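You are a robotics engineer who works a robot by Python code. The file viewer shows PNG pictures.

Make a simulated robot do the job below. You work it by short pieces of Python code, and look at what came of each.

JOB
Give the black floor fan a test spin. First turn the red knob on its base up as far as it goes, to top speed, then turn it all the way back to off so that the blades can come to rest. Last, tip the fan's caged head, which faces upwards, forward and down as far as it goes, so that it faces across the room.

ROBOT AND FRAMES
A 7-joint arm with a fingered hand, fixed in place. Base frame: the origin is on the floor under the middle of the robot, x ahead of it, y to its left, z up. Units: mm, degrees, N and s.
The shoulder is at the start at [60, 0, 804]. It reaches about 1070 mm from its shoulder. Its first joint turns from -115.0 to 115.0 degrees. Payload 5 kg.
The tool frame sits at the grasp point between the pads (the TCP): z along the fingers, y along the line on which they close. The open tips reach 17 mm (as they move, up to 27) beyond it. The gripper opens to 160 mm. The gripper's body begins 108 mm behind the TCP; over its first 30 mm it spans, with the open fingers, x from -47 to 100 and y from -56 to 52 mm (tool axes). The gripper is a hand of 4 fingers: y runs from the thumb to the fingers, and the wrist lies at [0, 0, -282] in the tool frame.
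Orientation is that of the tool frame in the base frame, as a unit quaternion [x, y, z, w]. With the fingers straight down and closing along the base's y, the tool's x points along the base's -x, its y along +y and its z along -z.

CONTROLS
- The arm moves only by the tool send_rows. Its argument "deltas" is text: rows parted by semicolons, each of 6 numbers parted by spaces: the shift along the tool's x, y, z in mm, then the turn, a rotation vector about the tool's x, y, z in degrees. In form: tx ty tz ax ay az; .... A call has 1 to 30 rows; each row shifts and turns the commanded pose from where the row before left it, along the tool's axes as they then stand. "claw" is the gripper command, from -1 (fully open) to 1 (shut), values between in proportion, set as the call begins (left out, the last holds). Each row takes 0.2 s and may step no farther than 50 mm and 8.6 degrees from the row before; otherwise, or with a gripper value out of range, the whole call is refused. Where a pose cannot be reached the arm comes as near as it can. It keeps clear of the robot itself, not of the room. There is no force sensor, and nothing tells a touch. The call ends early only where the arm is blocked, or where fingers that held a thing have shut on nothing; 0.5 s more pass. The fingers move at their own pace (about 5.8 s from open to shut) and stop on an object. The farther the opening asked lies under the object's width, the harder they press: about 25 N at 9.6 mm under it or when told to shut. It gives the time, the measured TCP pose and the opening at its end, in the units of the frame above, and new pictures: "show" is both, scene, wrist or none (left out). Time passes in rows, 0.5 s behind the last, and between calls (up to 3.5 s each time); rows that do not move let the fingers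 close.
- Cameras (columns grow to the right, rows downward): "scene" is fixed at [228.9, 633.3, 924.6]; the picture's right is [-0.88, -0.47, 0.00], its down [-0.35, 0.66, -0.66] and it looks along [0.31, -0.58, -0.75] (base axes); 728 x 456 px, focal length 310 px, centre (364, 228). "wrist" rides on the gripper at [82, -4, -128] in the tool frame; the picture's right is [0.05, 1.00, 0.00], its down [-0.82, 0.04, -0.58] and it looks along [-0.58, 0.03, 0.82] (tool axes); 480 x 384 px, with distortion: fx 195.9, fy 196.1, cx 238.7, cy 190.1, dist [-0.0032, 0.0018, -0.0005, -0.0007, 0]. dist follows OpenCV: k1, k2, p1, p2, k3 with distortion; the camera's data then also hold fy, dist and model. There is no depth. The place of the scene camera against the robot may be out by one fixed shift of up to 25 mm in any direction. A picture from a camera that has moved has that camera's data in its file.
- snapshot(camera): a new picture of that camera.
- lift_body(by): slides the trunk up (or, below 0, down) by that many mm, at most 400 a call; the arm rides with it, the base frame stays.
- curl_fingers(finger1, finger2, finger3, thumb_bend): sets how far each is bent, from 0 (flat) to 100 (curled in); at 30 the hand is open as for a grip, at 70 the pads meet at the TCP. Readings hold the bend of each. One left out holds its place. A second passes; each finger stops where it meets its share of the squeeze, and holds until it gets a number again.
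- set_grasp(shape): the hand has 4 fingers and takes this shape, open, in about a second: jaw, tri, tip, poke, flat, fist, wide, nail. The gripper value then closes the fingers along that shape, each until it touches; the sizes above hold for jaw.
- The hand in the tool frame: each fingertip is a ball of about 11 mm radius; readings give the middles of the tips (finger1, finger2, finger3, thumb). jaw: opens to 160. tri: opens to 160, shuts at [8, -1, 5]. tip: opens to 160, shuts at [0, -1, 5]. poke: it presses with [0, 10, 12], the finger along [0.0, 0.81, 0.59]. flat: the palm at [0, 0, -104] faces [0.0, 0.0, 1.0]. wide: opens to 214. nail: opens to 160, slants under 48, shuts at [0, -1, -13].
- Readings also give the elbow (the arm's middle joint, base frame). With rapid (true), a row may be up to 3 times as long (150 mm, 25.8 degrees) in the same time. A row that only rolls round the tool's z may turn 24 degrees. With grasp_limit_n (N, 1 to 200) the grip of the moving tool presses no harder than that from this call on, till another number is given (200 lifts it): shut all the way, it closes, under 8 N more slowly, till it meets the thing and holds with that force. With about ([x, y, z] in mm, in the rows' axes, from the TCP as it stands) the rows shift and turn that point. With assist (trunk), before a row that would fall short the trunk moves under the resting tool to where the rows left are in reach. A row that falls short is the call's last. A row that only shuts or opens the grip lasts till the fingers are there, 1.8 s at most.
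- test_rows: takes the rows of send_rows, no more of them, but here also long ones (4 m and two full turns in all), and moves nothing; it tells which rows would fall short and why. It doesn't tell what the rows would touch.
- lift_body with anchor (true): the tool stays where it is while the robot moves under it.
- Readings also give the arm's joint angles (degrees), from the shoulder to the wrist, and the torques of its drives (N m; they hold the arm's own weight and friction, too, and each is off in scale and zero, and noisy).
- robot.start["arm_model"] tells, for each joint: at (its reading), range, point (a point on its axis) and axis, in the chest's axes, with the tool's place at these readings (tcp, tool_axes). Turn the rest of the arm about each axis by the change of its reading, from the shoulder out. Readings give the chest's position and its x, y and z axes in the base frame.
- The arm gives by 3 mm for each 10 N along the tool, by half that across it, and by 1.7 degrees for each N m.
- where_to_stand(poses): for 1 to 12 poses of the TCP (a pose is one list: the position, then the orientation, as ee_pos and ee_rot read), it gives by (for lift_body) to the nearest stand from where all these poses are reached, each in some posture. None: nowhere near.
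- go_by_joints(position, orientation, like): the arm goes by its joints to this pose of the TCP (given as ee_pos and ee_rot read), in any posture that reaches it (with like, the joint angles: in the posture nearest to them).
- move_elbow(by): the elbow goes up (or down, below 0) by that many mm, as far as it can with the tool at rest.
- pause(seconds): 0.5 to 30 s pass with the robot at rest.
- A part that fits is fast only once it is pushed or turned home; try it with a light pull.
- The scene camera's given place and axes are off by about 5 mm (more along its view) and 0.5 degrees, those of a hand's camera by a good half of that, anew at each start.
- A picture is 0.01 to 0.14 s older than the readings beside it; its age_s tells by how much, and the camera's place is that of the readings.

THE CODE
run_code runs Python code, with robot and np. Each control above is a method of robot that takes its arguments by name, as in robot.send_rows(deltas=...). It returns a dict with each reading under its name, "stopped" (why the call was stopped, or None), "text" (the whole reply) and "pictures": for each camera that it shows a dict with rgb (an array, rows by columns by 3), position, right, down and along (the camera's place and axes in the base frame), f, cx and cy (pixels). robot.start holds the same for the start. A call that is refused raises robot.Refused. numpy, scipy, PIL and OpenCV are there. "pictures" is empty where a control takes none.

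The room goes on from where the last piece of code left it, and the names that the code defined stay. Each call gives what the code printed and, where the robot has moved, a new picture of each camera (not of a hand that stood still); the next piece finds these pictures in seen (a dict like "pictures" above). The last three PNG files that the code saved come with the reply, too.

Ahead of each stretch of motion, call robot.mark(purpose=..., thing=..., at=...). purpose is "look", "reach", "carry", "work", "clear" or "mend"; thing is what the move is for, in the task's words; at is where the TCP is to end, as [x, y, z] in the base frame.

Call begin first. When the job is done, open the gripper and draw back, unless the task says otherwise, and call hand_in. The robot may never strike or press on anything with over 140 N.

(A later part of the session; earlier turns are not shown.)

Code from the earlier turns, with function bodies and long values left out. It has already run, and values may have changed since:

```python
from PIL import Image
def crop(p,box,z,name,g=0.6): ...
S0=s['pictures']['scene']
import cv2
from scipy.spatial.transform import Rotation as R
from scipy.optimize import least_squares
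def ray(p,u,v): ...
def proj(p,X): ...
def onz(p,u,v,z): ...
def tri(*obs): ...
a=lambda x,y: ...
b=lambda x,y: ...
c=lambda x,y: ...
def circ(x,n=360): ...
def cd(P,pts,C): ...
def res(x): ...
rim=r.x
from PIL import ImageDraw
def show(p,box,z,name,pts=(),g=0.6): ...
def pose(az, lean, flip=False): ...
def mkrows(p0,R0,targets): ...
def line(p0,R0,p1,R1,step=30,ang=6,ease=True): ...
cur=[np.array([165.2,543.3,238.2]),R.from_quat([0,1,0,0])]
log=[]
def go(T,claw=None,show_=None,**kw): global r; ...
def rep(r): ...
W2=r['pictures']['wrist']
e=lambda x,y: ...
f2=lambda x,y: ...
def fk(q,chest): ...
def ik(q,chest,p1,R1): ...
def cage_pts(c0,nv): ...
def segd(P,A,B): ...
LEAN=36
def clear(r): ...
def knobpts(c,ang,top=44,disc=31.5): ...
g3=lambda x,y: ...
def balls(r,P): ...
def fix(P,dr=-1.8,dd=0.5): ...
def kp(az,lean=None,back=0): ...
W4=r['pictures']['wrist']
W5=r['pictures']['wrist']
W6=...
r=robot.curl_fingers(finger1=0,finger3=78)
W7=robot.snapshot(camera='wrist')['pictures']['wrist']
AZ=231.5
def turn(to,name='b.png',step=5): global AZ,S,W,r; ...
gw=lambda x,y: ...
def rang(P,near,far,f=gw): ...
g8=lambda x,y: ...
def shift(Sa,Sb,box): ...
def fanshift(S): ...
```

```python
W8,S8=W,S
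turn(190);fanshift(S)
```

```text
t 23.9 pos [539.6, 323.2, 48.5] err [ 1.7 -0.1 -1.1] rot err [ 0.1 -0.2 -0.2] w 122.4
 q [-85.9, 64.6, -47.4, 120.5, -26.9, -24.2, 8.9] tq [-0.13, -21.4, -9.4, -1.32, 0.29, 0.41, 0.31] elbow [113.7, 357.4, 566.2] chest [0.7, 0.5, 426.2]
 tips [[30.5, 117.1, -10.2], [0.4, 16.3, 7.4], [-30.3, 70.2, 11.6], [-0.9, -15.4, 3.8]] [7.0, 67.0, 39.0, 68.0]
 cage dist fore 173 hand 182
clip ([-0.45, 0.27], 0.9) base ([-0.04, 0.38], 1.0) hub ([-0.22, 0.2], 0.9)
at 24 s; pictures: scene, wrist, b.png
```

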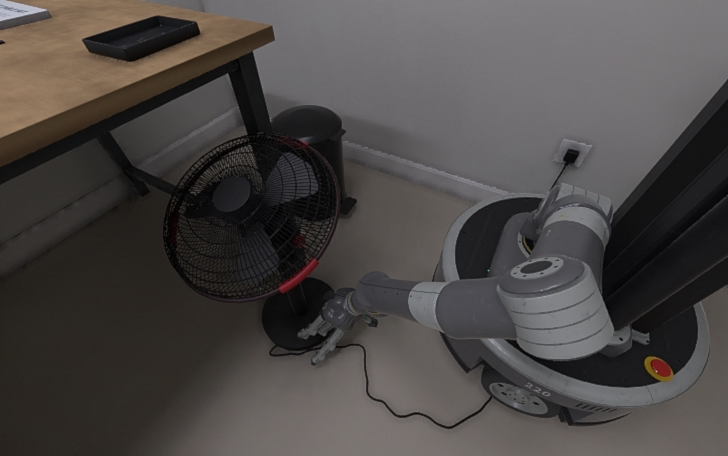

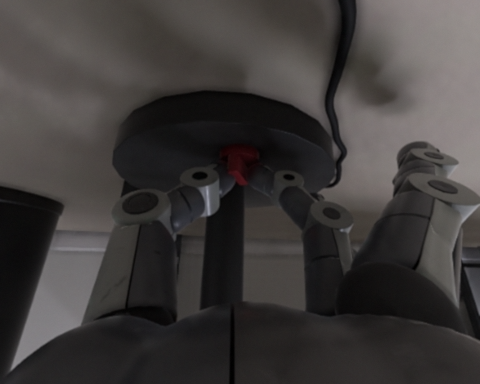

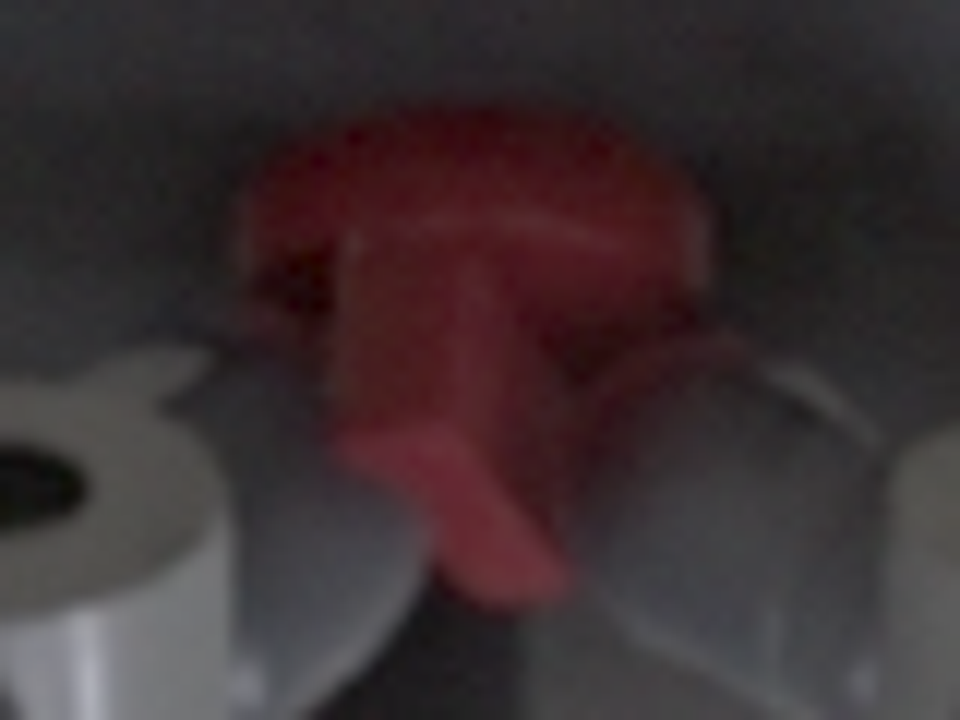

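```python
print('before',rang(W,(395,428),(525,603)))
W9,S9=W,S
robot.mark(purpose='work',thing='red knob',at=[float(x) for x in kp(184)[0]])
r=go([kp(z) for z in (190,190,190,188,186,184)],claw=1,grasp_limit_n=18,show_='both');AZ=184;rep(r);print(r['shape'])
W=r['pictures']['wrist'];S=r['pictures']['scene'];show(W,(200,135,280,195),12,'b.png');fanshift(S)
```

```text
before (np.float64(208.0), array([536.9, 322.8,  46.5]), np.float64(30.1))
t 25.5 pos [540.1, 323.3, 48.5] err [ 2.1 -0.4 -1.1] rot err [ 0.3 -0.   0.6] w 5.9
 q [-85.2, 63.3, -45.5, 118.9, -28.1, -17.6, 10.4] tq [-1.38, -20.5, -7.75, -1.42, 0.23, 0.2, 0.32] elbow [117.8, 355.8, 572.6] chest [0.7, 0.5, 426.2]
 tips [[29.6, 94.8, 3.9], [0.4, 16.3, 7.4], [-29.9, 96.4, 4.2], [0.3, -13.9, 4.7]] [26.0, 67.0, 25.0, 69.0]
tip
clip ([-0.52, 0.4], 0.88) base ([0.02, 0.4], 1.0) hub ([-0.27, 0.1], 0.77)
at 26 s; pictures: scene, wrist, b.png
```

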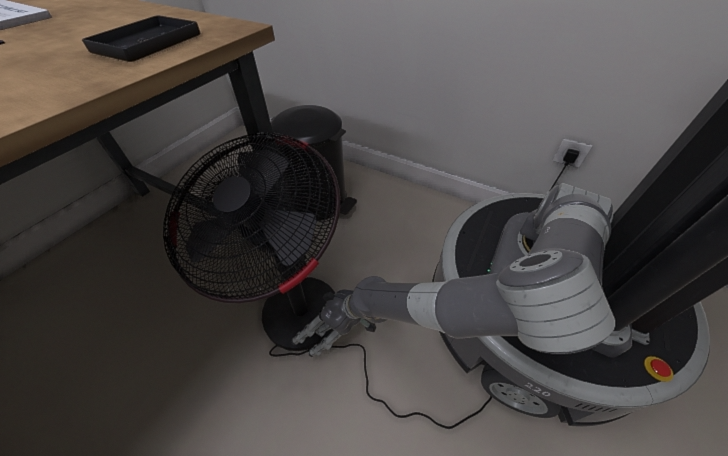

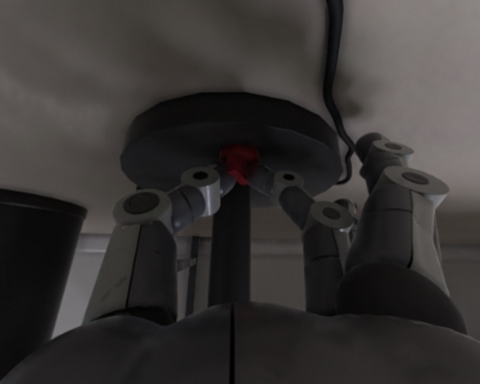

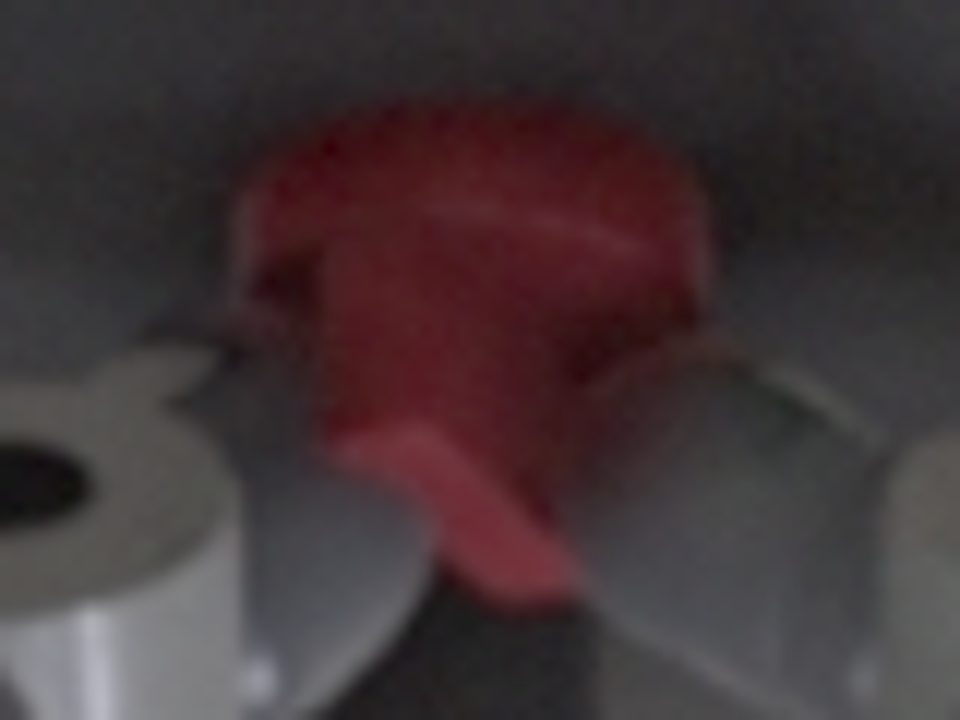

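```python
print('before',rang(W,(378,428),(542,600)))
W10,S10=W,S
robot.mark(purpose='work',thing='red knob',at=[float(x) for x in kp(174)[0]])
KC=np.array([541.2,322.6,44.5])
r=go([kp(z) for z in (182,180,178,176,174)],claw=1,grasp_limit_n=24,show_='both');AZ=174;rep(r);print(r['shape'])
W=r['pictures']['wrist'];S=r['pictures']['scene'];show(W,(200,135,280,195),12,'b.png');fanshift(S)
```

```text
before (np.float64(207.1), array([540.7, 323.2,  46.5]), np.float64(30.6))
t 27.0 pos [540.2, 324.3, 48.9] err [2.  0.1 0.1] rot err [0.2 0.1 1. ] w 7.2
 q [-83.2, 61.2, -41.4, 115.1, -29.5, -4.4, 11.7] tq [-0.11, -20.51, -6.16, -2.34, 0.6, 0.48, 0.67] elbow [128.9, 348.5, 585.4] chest [0.7, 0.5, 426.2]
 tips [[29.6, 94.8, 3.9], [0.4, 16.3, 7.4], [-30.4, 95.2, 4.5], [0.5, -15.3, 4.7]] [27.0, 67.0, 27.0, 68.0]
tip
clip ([-0.48, 0.4], 0.88) base ([-0.45, 0.03], 0.99) hub ([-0.5, 0.44], 0.66)
at 27 s; pictures: scene, wrist, b.png
```

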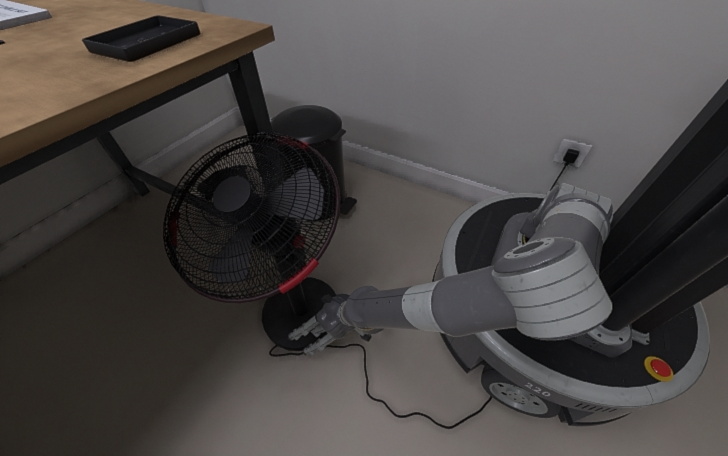

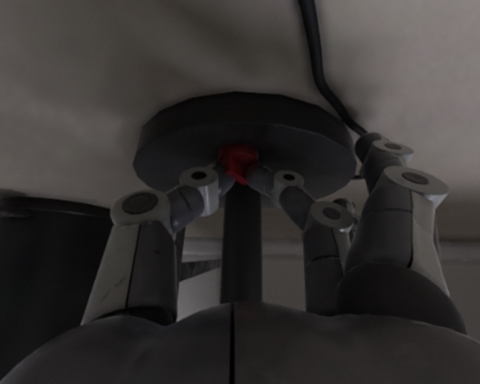

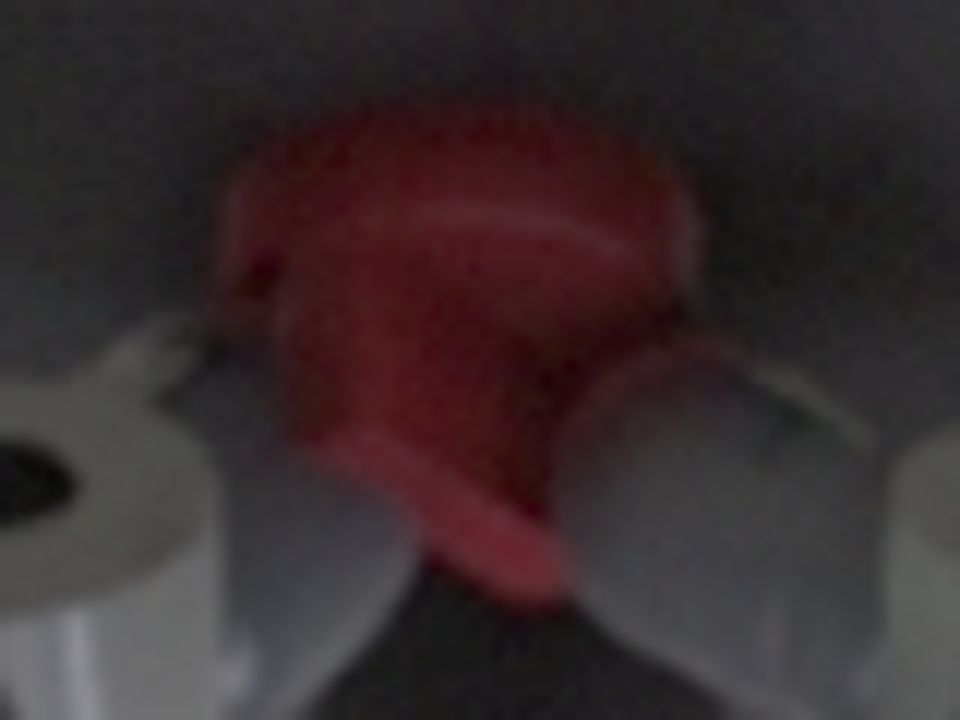

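```python
print('top',rang(W,(335,430),(555,598)))
W11,S11=W,S
KC=np.array([541.4,322.6,45.0])
robot.mark(purpose='work',thing='red knob',at=[float(x) for x in kp(264)[0]])
r=go([kp(z) for z in np.linspace(174,264,19)[1:]],claw=1,grasp_limit_n=15,show_='both');AZ=264;rep(r);clear(r)
W=r['pictures']['wrist'];S=r['pictures']['scene'];show(W,(200,135,280,195),12,'b.png');fanshift(S)
```

```text
top (np.float64(204.3), array([540.6, 323.4,  46.5]), np.float64(30.9))
t 30.9 pos [539.6, 323.3, 49.6] err [-0.2  3.7  0.3] rot err [ 0.8  0.4 -0.3] w 4.9
 q [-63.3, 72.9, -54.7, 110.3, -38.4, -91.0, -20.1] tq [3.87, -18.82, -12.03, 2.08, -1.26, 0.39, 0.01] elbow [256.1, 319.7, 515.7] chest [-0.6, -0.5, 423.0]
 tips [[29.6, 94.8, 3.9], [-0.5, 15.9, 7.8], [-30.4, 95.2, 4.5], [0.9, -13.6, 4.5]] [27.0, 67.0, 27.0, 69.0]
 cage dist fore 98 hand 136
clip ([-0.39, 0.15], 0.69) base ([0.13, 0.62], 1.0) hub ([-0.01, 0.48], 0.84)
at 31 s; pictures: scene, wrist, b.png
```

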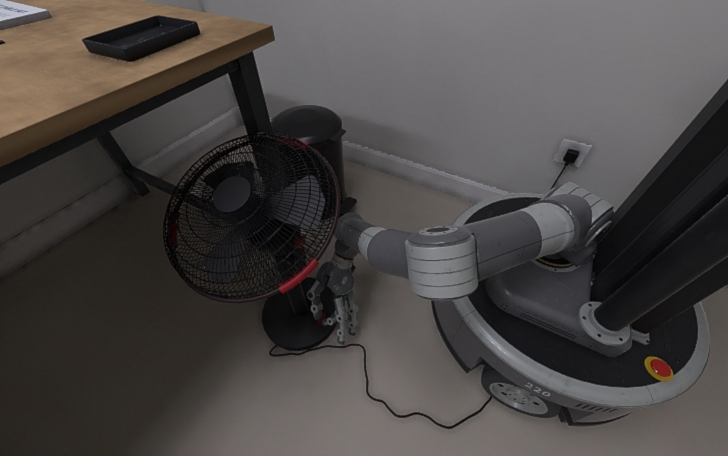

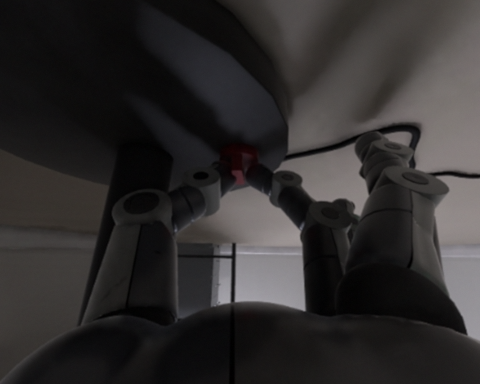

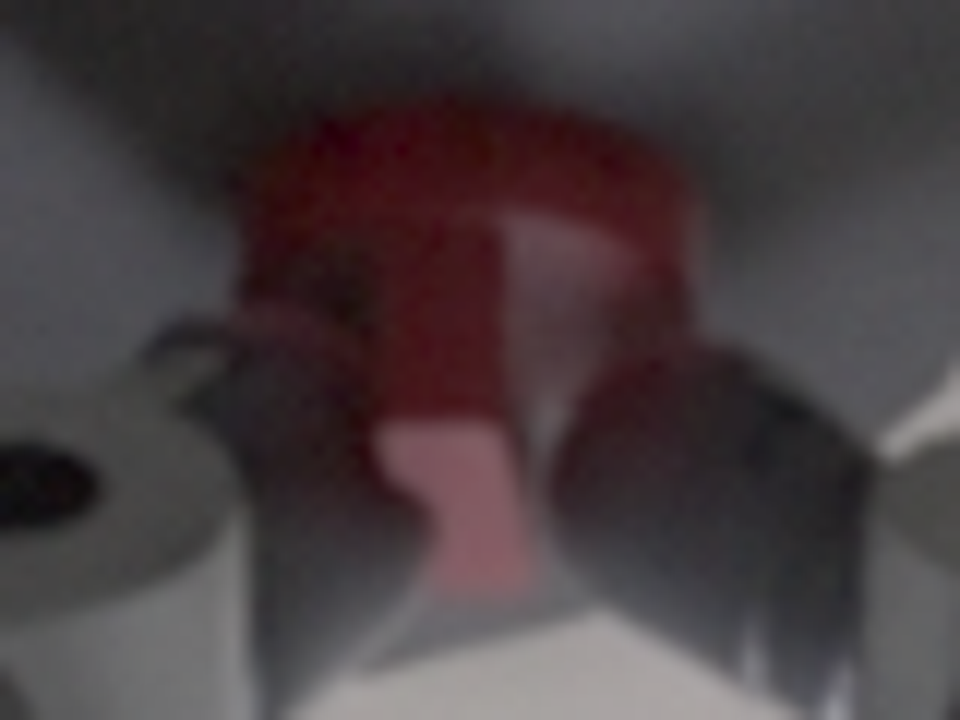

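```python
print('now',rang(W,(437,420),(483,598)))
W12,S12=W,S
def unwrap(P,h=0,n=240):
    nv=circ(rim)[1];u_=np.array([1.,0,0]);v_=np.cross(nv,u_)
    g=np.linspace(-185,185,n);X,Y=np.meshgrid(g,-g)
    uv=proj(P,rim[:3]+h*nv+np.outer(X.ravel(),u_)+np.outer(Y.ravel(),v_)).astype('float32')
    im=cv2.remap(np.asarray(P['rgb']),uv[:,0].reshape(n,n),uv[:,1].reshape(n,n),cv2.INTER_LINEAR)
    return ((im/255.)**0.5*255).astype('uint8')
def sheet(L,name,cols=5):
    im=Image.new('RGB',(240*cols,240*((len(L)+cols-1)//cols)));d=ImageDraw.Draw(im)
    for i,(t,P) in enumerate(L):
        im.paste(Image.fromarray(unwrap(P)),(240*(i%cols),240*(i//cols)));d.text((240*(i%cols)+3,240*(i//cols)+3),str(t),fill=(255,255,0))
    im.save(name)
def burst(n=10):
    L=[]
    for i in range(n):
        x=robot.snapshot(camera='scene');L.append(((x.get('clock'),x['pictures']['scene']['age_s']),x['pictures']['scene']))
    return L
sheet([(0,S0)]+[(l['clock'],l['pictures']['scene']) for l in log if 'scene' in l['pictures']],'a.png')
L=burst();print([t for t,_ in L]);sheet(L,'b.png')
```

```text
now (np.float64(271.3), array([540.1, 321.9,  46.5]), np.float64(30.4))
[(None, 0.04), (None, 0.04), (None, 0.04), (None, 0.04), (None, 0.04), (None, 0.04), (None, 0.04), (None, 0.04), (None, 0.04), (None, 0.04)]
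at 32 s; pictures: a.png, b.png
```

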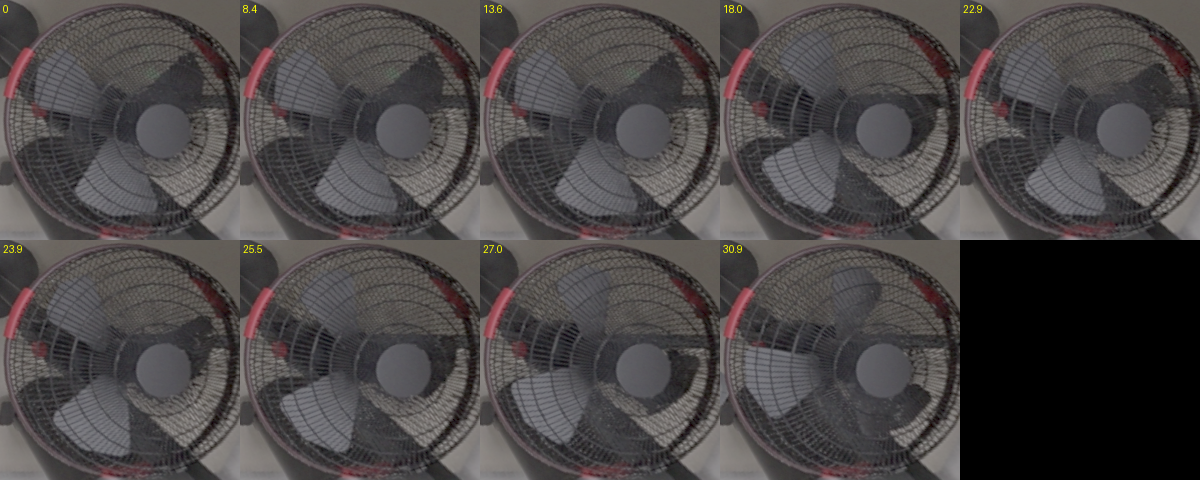

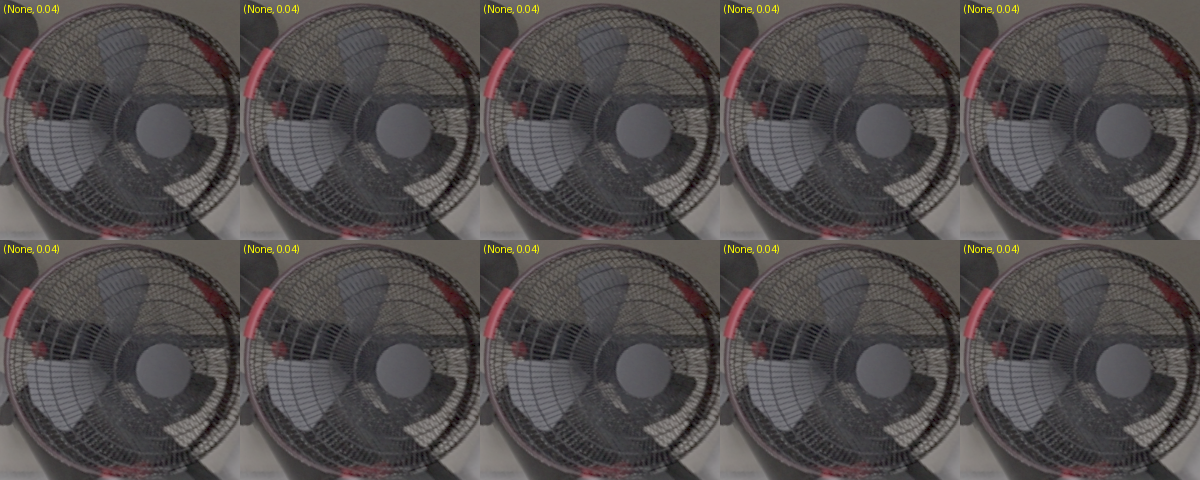

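```python
def watch(n=10,dt=0.5):
    global r
    L=[]
    for i in range(n):
        r=robot.pause(seconds=dt);P=robot.snapshot(camera='scene')['pictures']['scene'];L.append(((r['clock'],P['age_s']),P))
    return L
L2=watch(6);sheet([L[0]]+L2,'b.png');rep(r)
W=robot.snapshot(camera='wrist')['pictures']['wrist'];show(W,(200,135,280,195),12,'c.png')
```

```text
t 35.4 pos [539.6, 323.2, 49.6] err [-0.2  3.6  0.3] rot err [ 0.8  0.4 -0.2] w 4.9
 q [-63.2, 72.9, -54.6, 110.3, -38.5, -91.1, -20.1] tq [4.07, -19.15, -11.98, 1.63, -1.24, 0.33, 0.03] elbow [256.1, 319.7, 515.7] chest [-0.6, -0.4, 423.0]
 tips [[29.6, 94.8, 3.9], [-0.5, 15.9, 7.8], [-30.4, 95.2, 4.5], [0.9, -13.6, 4.5]] [27.0, 67.0, 27.0, 69.0]
at 35 s; pictures: scene, wrist, b.png, c.png
```

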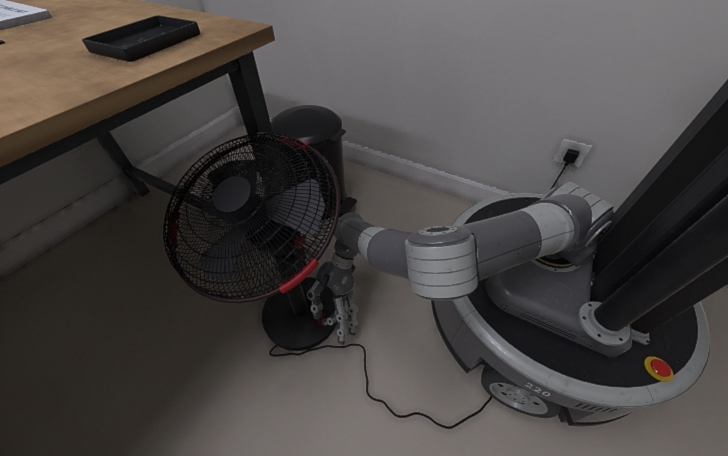

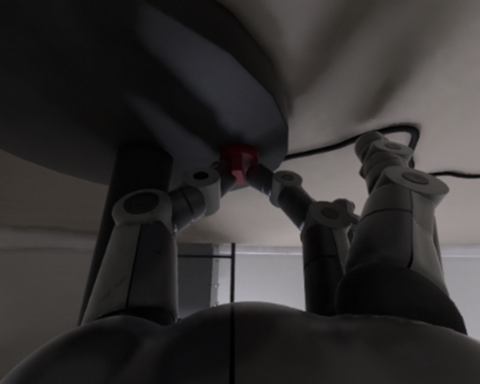

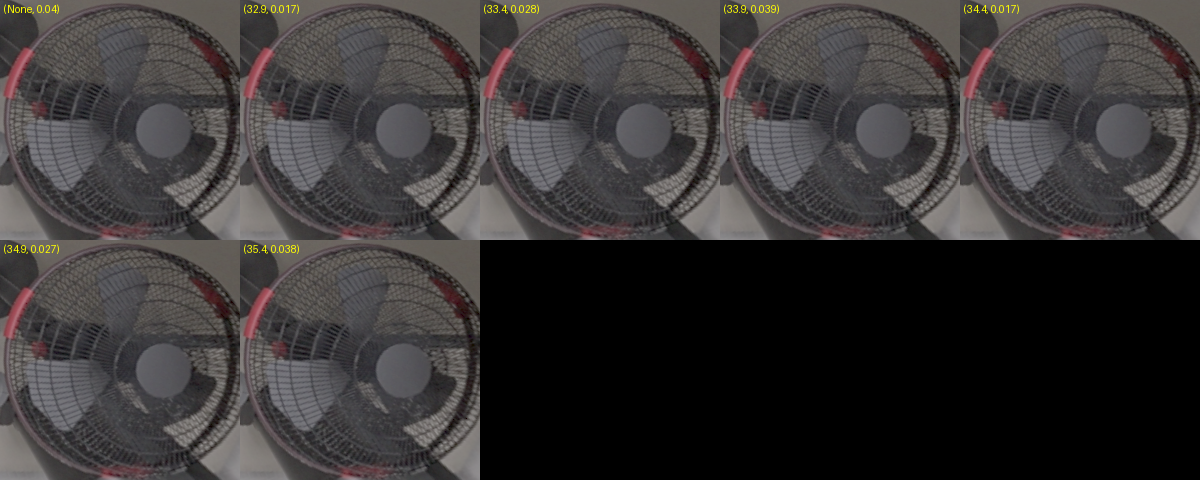

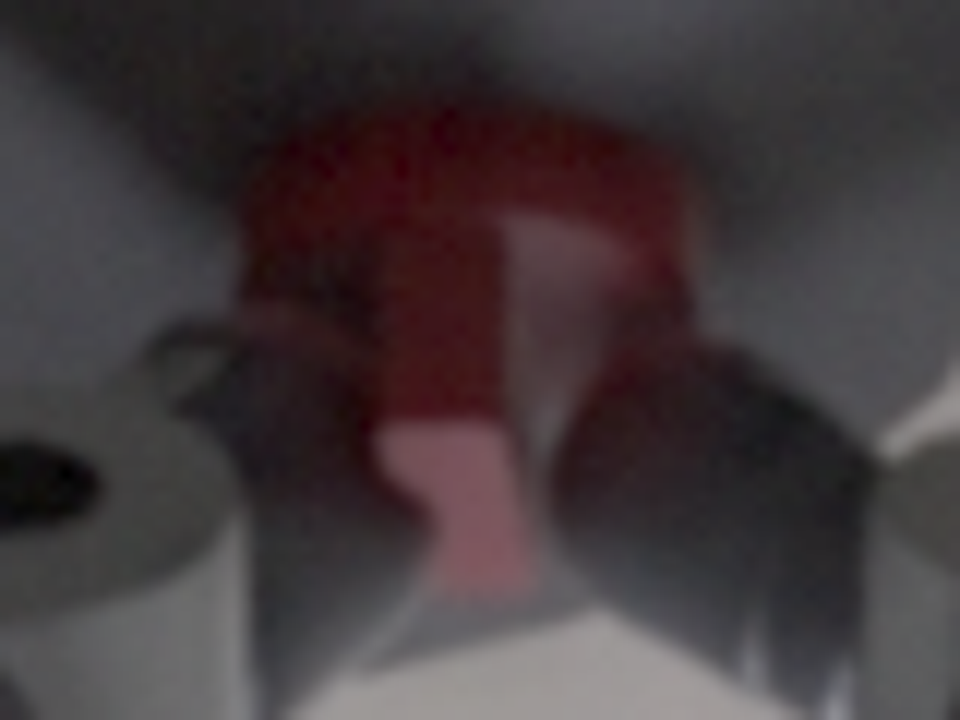

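```python
FR=[(0,S0)]+[(l['clock'],l['pictures']['scene']) for l in log if 'scene' in l['pictures']][2:]+[(35.4,L2[-1][1])]
def polar(P,h=0):
    nv=circ(rim)[1];u_=np.array([1.,0,0]);v_=np.cross(nv,u_)
    th=np.radians(np.arange(60,330,0.25));rr=np.arange(60,160,1.)
    T_,R_=np.meshgrid(th,rr)
    uv=proj(P,rim[:3]+h*nv+np.outer((R_*np.cos(T_)).ravel(),u_)+np.outer((R_*np.sin(T_)).ravel(),v_)).astype('float32')
    im=cv2.remap(np.asarray(P['rgb']),uv[:,0].reshape(T_.shape),uv[:,1].reshape(T_.shape),cv2.INTER_LINEAR)
    return (np.clip(im/90.,0,1)**0.7*255).astype('uint8')
im=Image.fromarray(np.vstack([polar(P) for t,P in FR]));d=ImageDraw.Draw(im)
for i,(t,P) in enumerate(FR):d.text((3,100*i+3),'%s %s'%(t,P['age_s']),fill=(255,255,0));print(t,P['age_s'])
im.save('a.png')
```

```text
0 0.047
18.0 0.02
22.9 0.044
23.9 0.046
25.5 0.032
27.0 0.018
30.9 0.041
35.4 0.038
at 35 s; pictures: a.png
```

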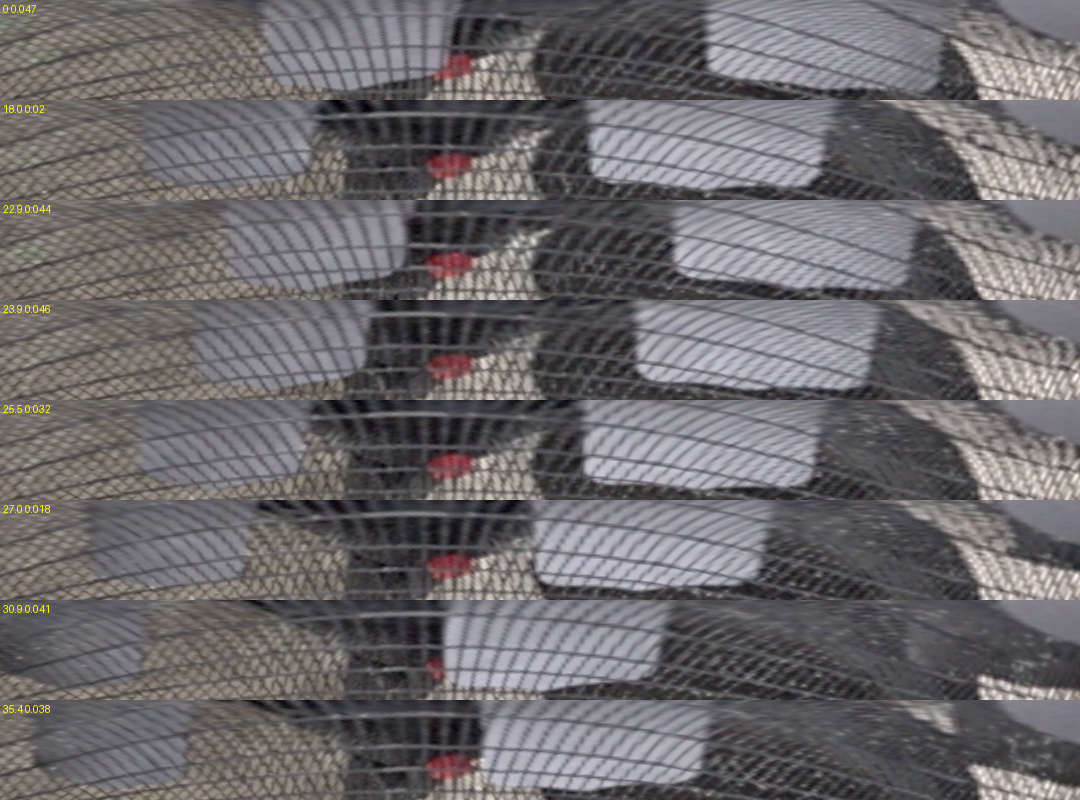

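```python
Rn=R.from_quat(r['ee_rot']);pn=np.array(r['ee_pos'])
def toolpt(u,v,x):
    o,d=ray(fix(W),u,v);o=Rn.inv().apply(o-pn);d=Rn.inv().apply(d);return o+d*(x-o[0])/d[0]
for nm,q,x in [('IP',(138,203),15),('IP outer',(112,210),15),('IP front',(140,188),15),('DIP',(201,176),13),('DIP far',(205,215),-13),('base outer',(90,318),12),('base inner',(176,318),-12),('f PIP',(331,213),13),('f DIP',(288,177),12)]:print(nm,toolpt(*q,x))
# pole position from its edges
for P,qs in ((W2,[(221.5,165),(244.5,165)]),(W,[(116,155),(172,155)])):
    ds=[ray(fix(P),*q)[1][:2] for q in qs];an=[np.degrees(np.arctan2(d[1],d[0])) for d in ds];print(fix(P)['position'],an)
print(onz(fix(W),146,143,26),onz(fix(W2),233,156.5,26))
Sx=robot.snapshot(camera='scene')['pictures']['scene'];show(Sx,(260,240,380,360),9,'a.png')
```

```text
IP [ 15.  -56.5 -46.9]
IP outer [ 15.  -66.7 -53. ]
IP front [ 15.  -61.  -33.4]
DIP [ 13.  -29.1 -13.9]
DIP far [-13.  -26.3 -23.7]
base outer [ 12.  -50.1 -99.7]
base inner [-12.  -29.3 -89.7]
f PIP [ 13.   46.7 -46.5]
f DIP [12.  31.  -8.4]
[331.3 323.8 210.3] [np.float64(-4.098182541059179), np.float64(3.7548829406292237)]
[532.1 181.6 101.8] [np.float64(50.75003607265899), np.float64(64.75932156557568)]
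[610.  302.6  26. ] [598.3 322.3  26. ]
at 35 s; pictures: a.png
```

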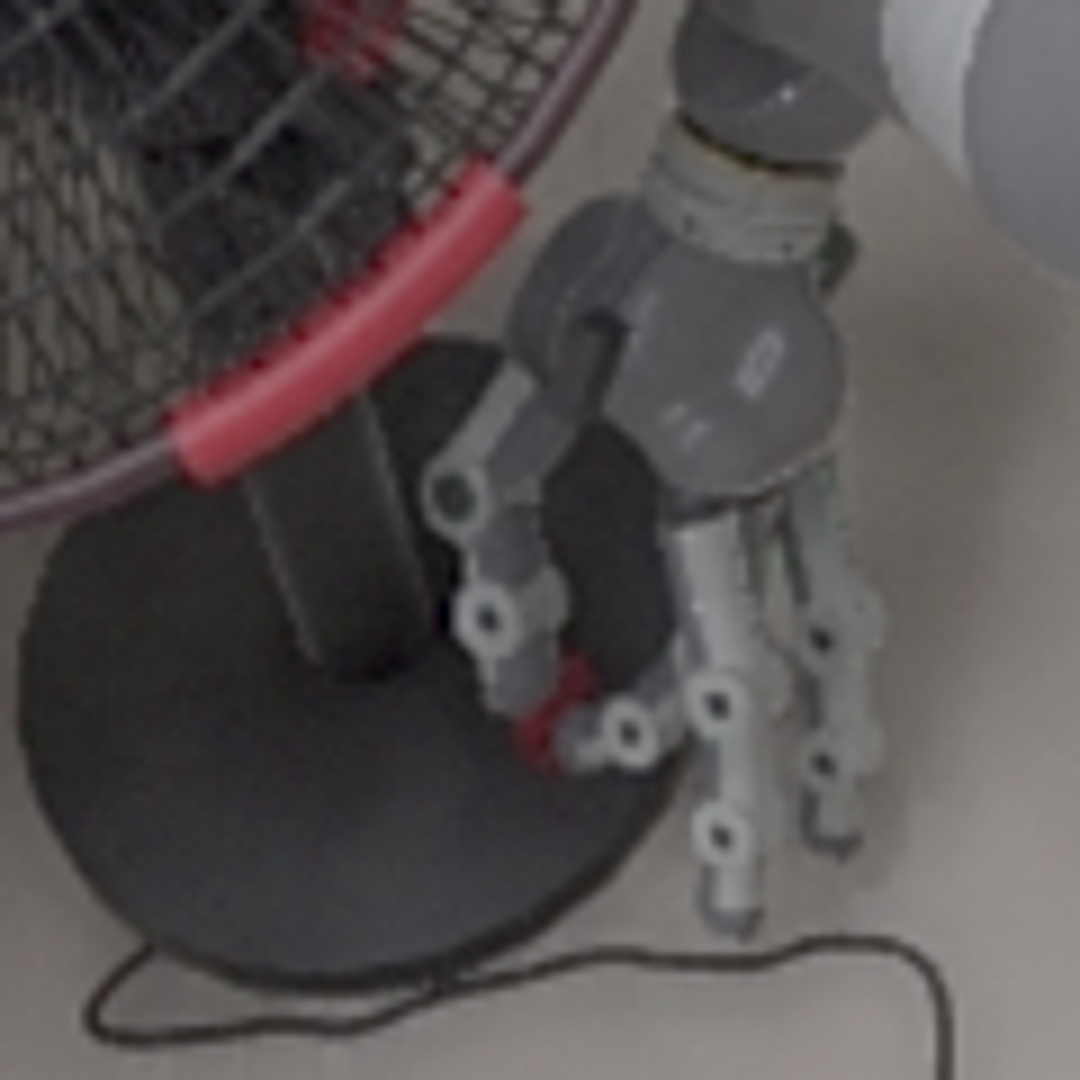

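```python
Q=pose(252,LEAN);F2=np.array([0,20,6.5])
pA=np.array([522.5,311.5,46.3])-Q.apply(F2);pB=np.array([530.0,311.5,46.3])-Q.apply(F2)
robot.mark(purpose='work',thing='red knob',at=[float(x) for x in pB])
T=[tuple(cur)]*3+line(*cur,pA,Q,6,4)+line(pA,Q,pB,Q,2.5,4)
r=go(T,claw=0.75,show_='both');rep(r)
print(np.array(r['ee_pos'])+R.from_quat(r['ee_rot']).apply(r['fingertips']))
W=r['pictures']['wrist'];S=r['pictures']['scene'];show(W,(200,135,280,195),12,'b.png');fanshift(S)
```

```text
t 38.7 pos [546.4, 298.1, 50.7] err [-1.4 -3.6 -0.9] rot err [-0.2  0.4 -0.1] w 20.9
 q [-64.7, 71.2, -54.6, 115.7, -35.6, -84.9, -17.7] tq [0.18, -22.87, -10.01, -4.57, 1.43, 0.21, 0.24] elbow [251.2, 322.0, 529.2] chest [-0.7, -0.4, 423.1]
 tips [[30.0, 124.7, -14.6], [-0.3, 23.5, 7.3], [-29.5, 124.9, -15.0], [-1.2, -22.8, 4.1]] [1.0, 64.0, 1.0, 65.0]
[[417.6 305.6  45.7]
 [525.4 309.7  45.1]
 [432.6 351.3  80.7]
 [569.1 294.2  48. ]]
clip ([-0.52, 0.43], 0.75) base ([0.2, 0.58], 1.0) hub ([-0.37, 0.86], 0.67)
at 39 s; pictures: scene, wrist, b.png
```

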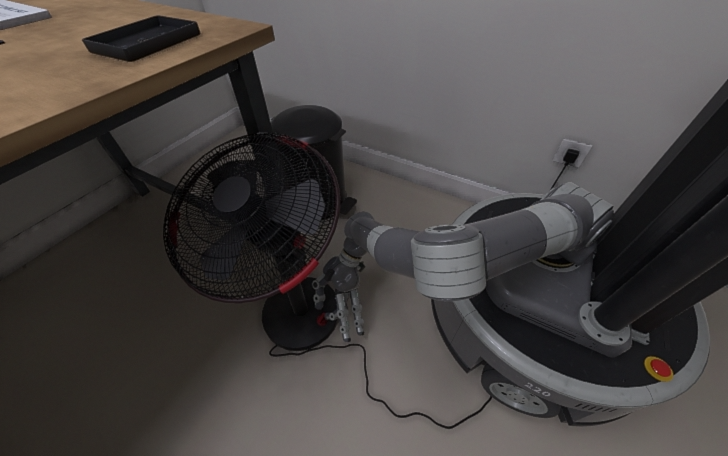

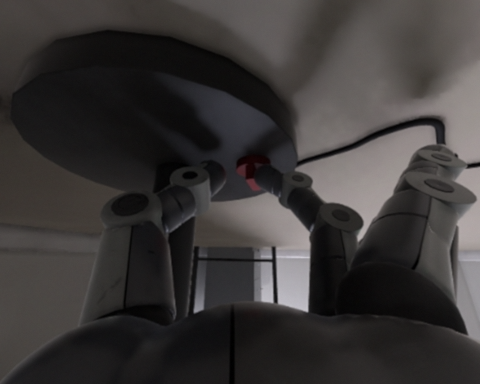

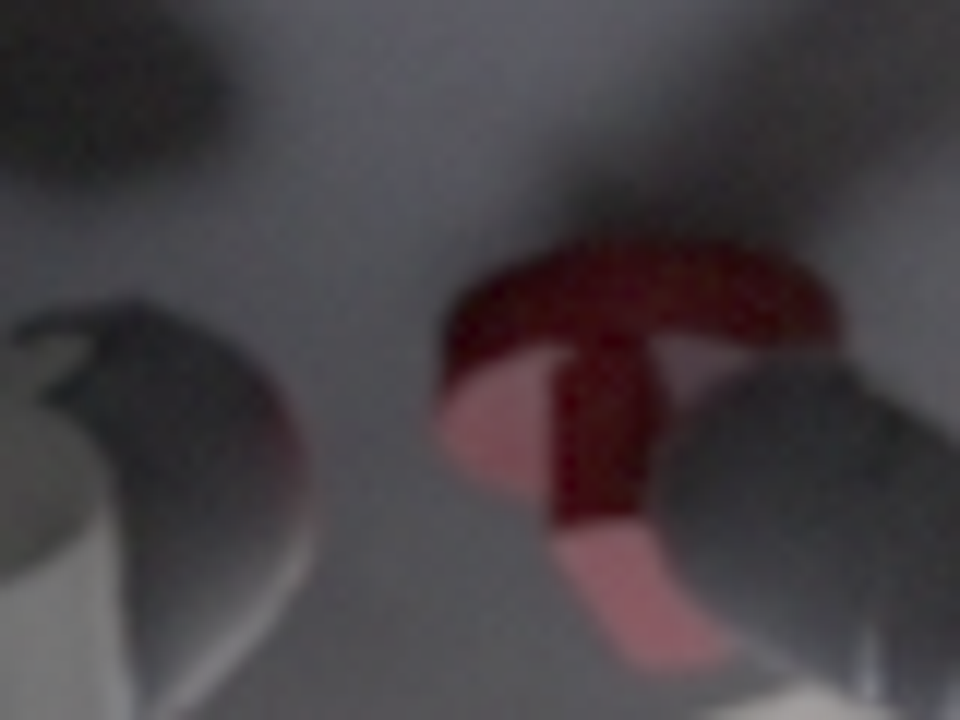

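```python
print(rang(W,(607,527),(683,668)));W13=W
pC=pB+[4,1.5,0]
robot.mark(purpose='work',thing='red knob',at=[float(x) for x in pC])
r=go(line(pB,Q,pC,Q,2.5,4),show_='both');rep(r)
print(np.array(r['ee_pos'])+R.from_quat(r['ee_rot']).apply(r['fingertips']))
W=r['pictures']['wrist'];S=r['pictures']['scene'];show(W,(200,135,280,195),12,'b.png');fanshift(S)
```

```text
(np.float64(269.2), array([539.2, 323.9,  46.5]), np.float64(29.9))
t 39.8 pos [548.6, 299.3, 51.1] err [-3.2 -3.9 -0.5] rot err [-0.4  0.8  0.4] w 20.5
 q [-64.4, 71.2, -54.7, 115.1, -36.5, -85.0, -17.2] tq [-0.27, -24.04, -10.91, -6.85, 3.12, 1.13, 0.32] elbow [248.0, 322.2, 525.9] chest [-0.7, -0.4, 423.0]
 tips [[30.0, 124.7, -14.6], [-0.3, 24.2, 6.7], [-29.5, 124.9, -15.0], [-1.2, -22.8, 4.1]] [1.0, 63.0, 1.0, 65.0]
[[419.7 305.7  47.1]
 [526.7 310.6  46.1]
 [434.6 351.7  81.9]
 [571.3 295.6  48.2]]
clip ([-0.71, 0.52], 0.74) base ([0.18, 0.54], 1.0) hub ([-0.41, 0.88], 0.67)
at 40 s; pictures: scene, wrist, b.png
```

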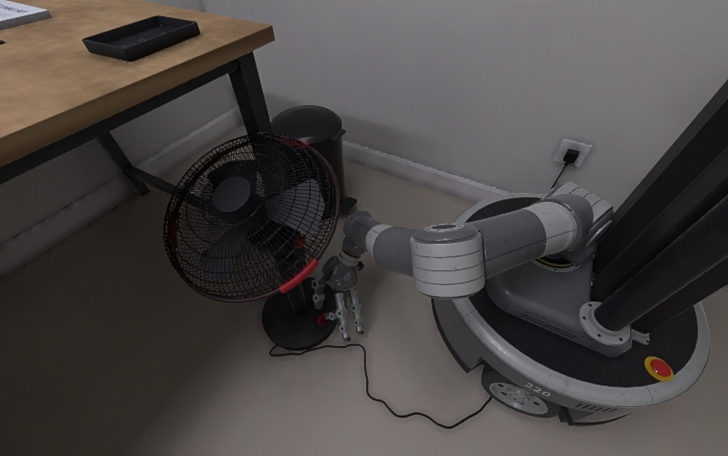

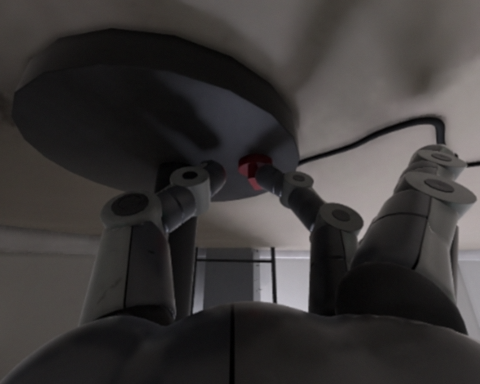

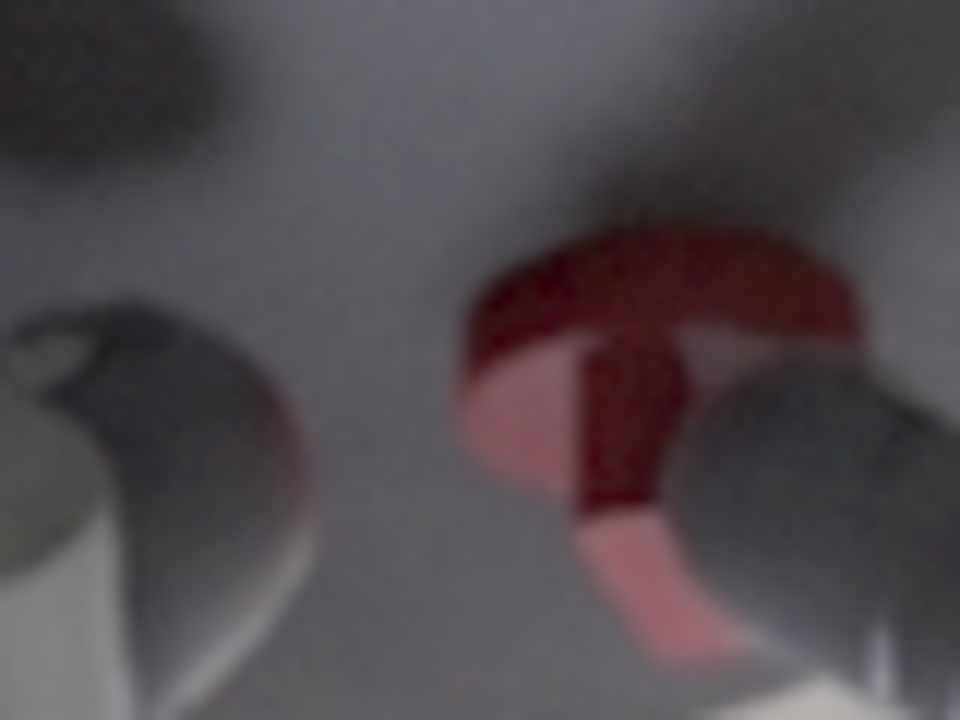

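```python
print(rang(W,(632,517),(708,660)))
sc=0.975;C0=S0['position']+(rim[:3]-S0['position'])*sc;nv=circ(rim)[1];print(C0,rim[5]*sc)
def ringfit(pts,P=S0,f=a):
    pts=np.array([f(*q) for q in pts])
    def rs(x):return cd(P,pts,circ(np.r_[C0+x[0]*nv,rim[3],rim[4],x[1]],1440)[0])
    z=least_squares(rs,[50,90],diff_step=1e-3);return z.x,round(z.fun.std(),2)
print('hub',ringfit([(315,440),(350,365),(440,330),(503,385),(470,470),(385,510)]))
print('r1',ringfit([(460,275),(550,315),(580,400),(540,495),(460,560)]))
print('r2',ringfit([(470,210),(620,270),(665,390),(620,520),(480,640),(360,668),(230,630)]))
print('r3',ringfit([(690,260),(730,400),(680,545),(520,700),(370,738),(220,685)]))
def headpose(th):
    t=np.radians(th);n=np.array([0,np.sin(t),np.cos(t)]);z=np.array([1.,0,0]);return R.from_matrix(np.stack([np.cross(n,z),n,z],1))
from scipy.interpolate import CubicSpline
def path(P,Ra,Rb,n,r0=0.0):
    P=np.array(P,float);s_=np.r_[0,np.cumsum(np.linalg.norm(np.diff(P,axis=0),axis=1))];s_/=s_[-1]
    from scipy.interpolate import PchipInterpolator
    cs=PchipInterpolator(s_,P);w=(Ra.inv()*Rb).as_rotvec();out=[]
    for i in range(1,n+1):
        u=i/n;u=0.4*u+0.6*(3*u*u-2*u**3);k=np.clip((u-r0)/(1-r0),0,1)
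        out.append((cs(u),Ra*R.from_rotvec(w*k)))
    return out
p1=pC+[-9,0,0]-Q.apply([0,0,3])
T=[(p1,Q)]+path([p1,p1+[-6,0,0]-Q.apply([0,0,45]),[440,300,220],[400,345,380],[398,363,492]],Q,headpose(21.5),27,0.07)
print(robot.test_rows(deltas=mkrows(*cur,T))['text'])
CP=cage_pts(C0,nv);POLE=np.array([[621,323,z] for z in range(30,380,10)],float)
HP=np.array([[x,y,z] for x in(-45,0,45) for y,z in((135,-10),(100,17),(70,-60),(55,-110),(0,-110),(-55,-110))]+[[0,-106,10],[0,-90,-50],[100,0,-128]],float)
q=r['joint angles'];chest=np.array(r['chest position']);Rp=Q
for i,(p_,R_) in enumerate(T):
    q=ik(q,chest,p_,R_);pp,_,pts,_=fk(q,chest);H=p_+R_.apply(HP)
    if i%2==1:print(i,p_,round(np.degrees((Rp.inv()*R_).magnitude()),1),q,'fore',round(segd(CP,pts[4],pts[5])),'hand-cage',round(np.linalg.norm(H[:,None]-CP,axis=2).min()),'pole',round(np.linalg.norm(H[:,None]-POLE,axis=2).min()-20),'wrist',pts[5])
    Rp=R_
```

```text
(np.float64(270.2), array([539.8, 319.6,  46.5]), np.float64(29.1))
[621.3 363.  494.5] 173.0068879121667
hub (array([71.9, 35.3]), np.float64(0.26))
r1 (array([67.9, 60.9]), np.float64(0.37))
r2 (array([65.9, 90.7]), np.float64(0.55))
r3 (array([ 54.7, 110.1]), np.float64(0.53))
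would fall short: row 11, 12, 13, 14, 15, 16, 17, 18, 19, 20, 21, 22, 23, 24, 25, 26, 27, 28 (row 11: joint 4 at its end (1 is at the shoulder); short by 4.0 mm and 1.0 degrees; another posture of the arm reaches the last pose; with assist the robot looks for a place from which the rows are in reach)
fingertips at the last pose, as now bent (base frame): [[384.0, 436.0, 597.0], [406.0, 371.0, 514.0], [384.0, 380.0, 619.0], [403.0, 354.0, 470.0]]
1 [540.1 295.4  60.5] 0.0 [-65.5  69.9 -55.3 117.7 -35.8 -85.3 -18.4] fore 116 hand-cage 166 pole 39 wrist [489.  137.9 288.4]
3 [533.2 280.1  78.8] 0.0 [-65.6  67.7 -57.1 120.5 -37.1 -87.1 -18.8] fore 117 hand-cage 155 pole 52 wrist [482.1 122.6 306.7]
5 [521.1 276.8 103.3] 4.6 [-64.9  63.1 -55.5 126.5 -32.4 -88.8 -19.4] fore 129 hand-cage 145 pole 63 wrist [453.3 103.8 315.1]
7 [500.1 280.3 132.8] 5.4 [-64.9  57.2 -52.7 134.3 -24.8 -90.6 -20. ] fore 151 hand-cage 140 pole 74 wrist [408.6  92.3 321.6]
9 [473.  287.3 166.4] 6.0 [-65.6  50.5 -48.6 143.1 -14.4 -92.7 -20.4] fore 183 hand-cage 147 pole 92 wrist [353.1  89.8 327.5]
11 [447.5 296.3 203.9] 6.4 [-66.8  43.5 -42.7 151.1  -0.5 -95.2 -19.8] fore 219 hand-cage 166 pole 114 wrist [296.2  97.7 334.2]
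13 [430.8 306.2 244.8] 6.6 [-69.4  36.8 -35.7 156.6  16.4 -96.7 -17.5] fore 254 hand-cage 133 pole 133 wrist [247.5 116.5 343.8]
15 [416.4 319.3 288.2] 6.6 [-75.8  29.8 -28.6 159.4  36.4 -95.  -15.6] fore 291 hand-cage 92 pole 149 wrist [203.4 148.6 357.7]
17 [405.6 332.8 331.8] 6.4 [-83.7  23.2 -23.1 158.5  56.8 -91.1 -17. ] fore 318 hand-cage 54 pole 164 wrist [167.2 189.4 376.2]
19 [400.3 343.7 373.6] 6.0 [-89.9  18.  -19.8 154.6  74.8 -89.1 -20.3] fore 329 hand-cage 33 pole 174 wrist [142.5 232.8 398.6]
21 [399.1 351.1 411.9] 5.4 [-93.6  14.8 -18.2 149.2  89.2 -90.  -23. ] fore 329 hand-cage 37 pole 181 wrist [128.3 274.2 423.7]
23 [398.4 356.7 445.6] 4.6 [-95.8  13.  -17.6 143.5 100.4 -92.6 -24.5] fore 326 hand-cage 46 pole 186 wrist [120.3 311.6 449.7]
25 [398.1 360.6 472.8] 3.6 [-97.2  12.1 -17.6 138.4 108.6 -95.6 -25. ] fore 324 hand-cage 62 pole 190 wrist [117.  341.9 473.7]
27 [398. 363. 492.] 2.4 [-97.9  11.8 -17.8 134.5 114.  -98.1 -25. ] fore 323 hand-cage 73 pole 194 wrist [116.3 363.  492. ]
at 40 s; pictures: scene, wrist
```

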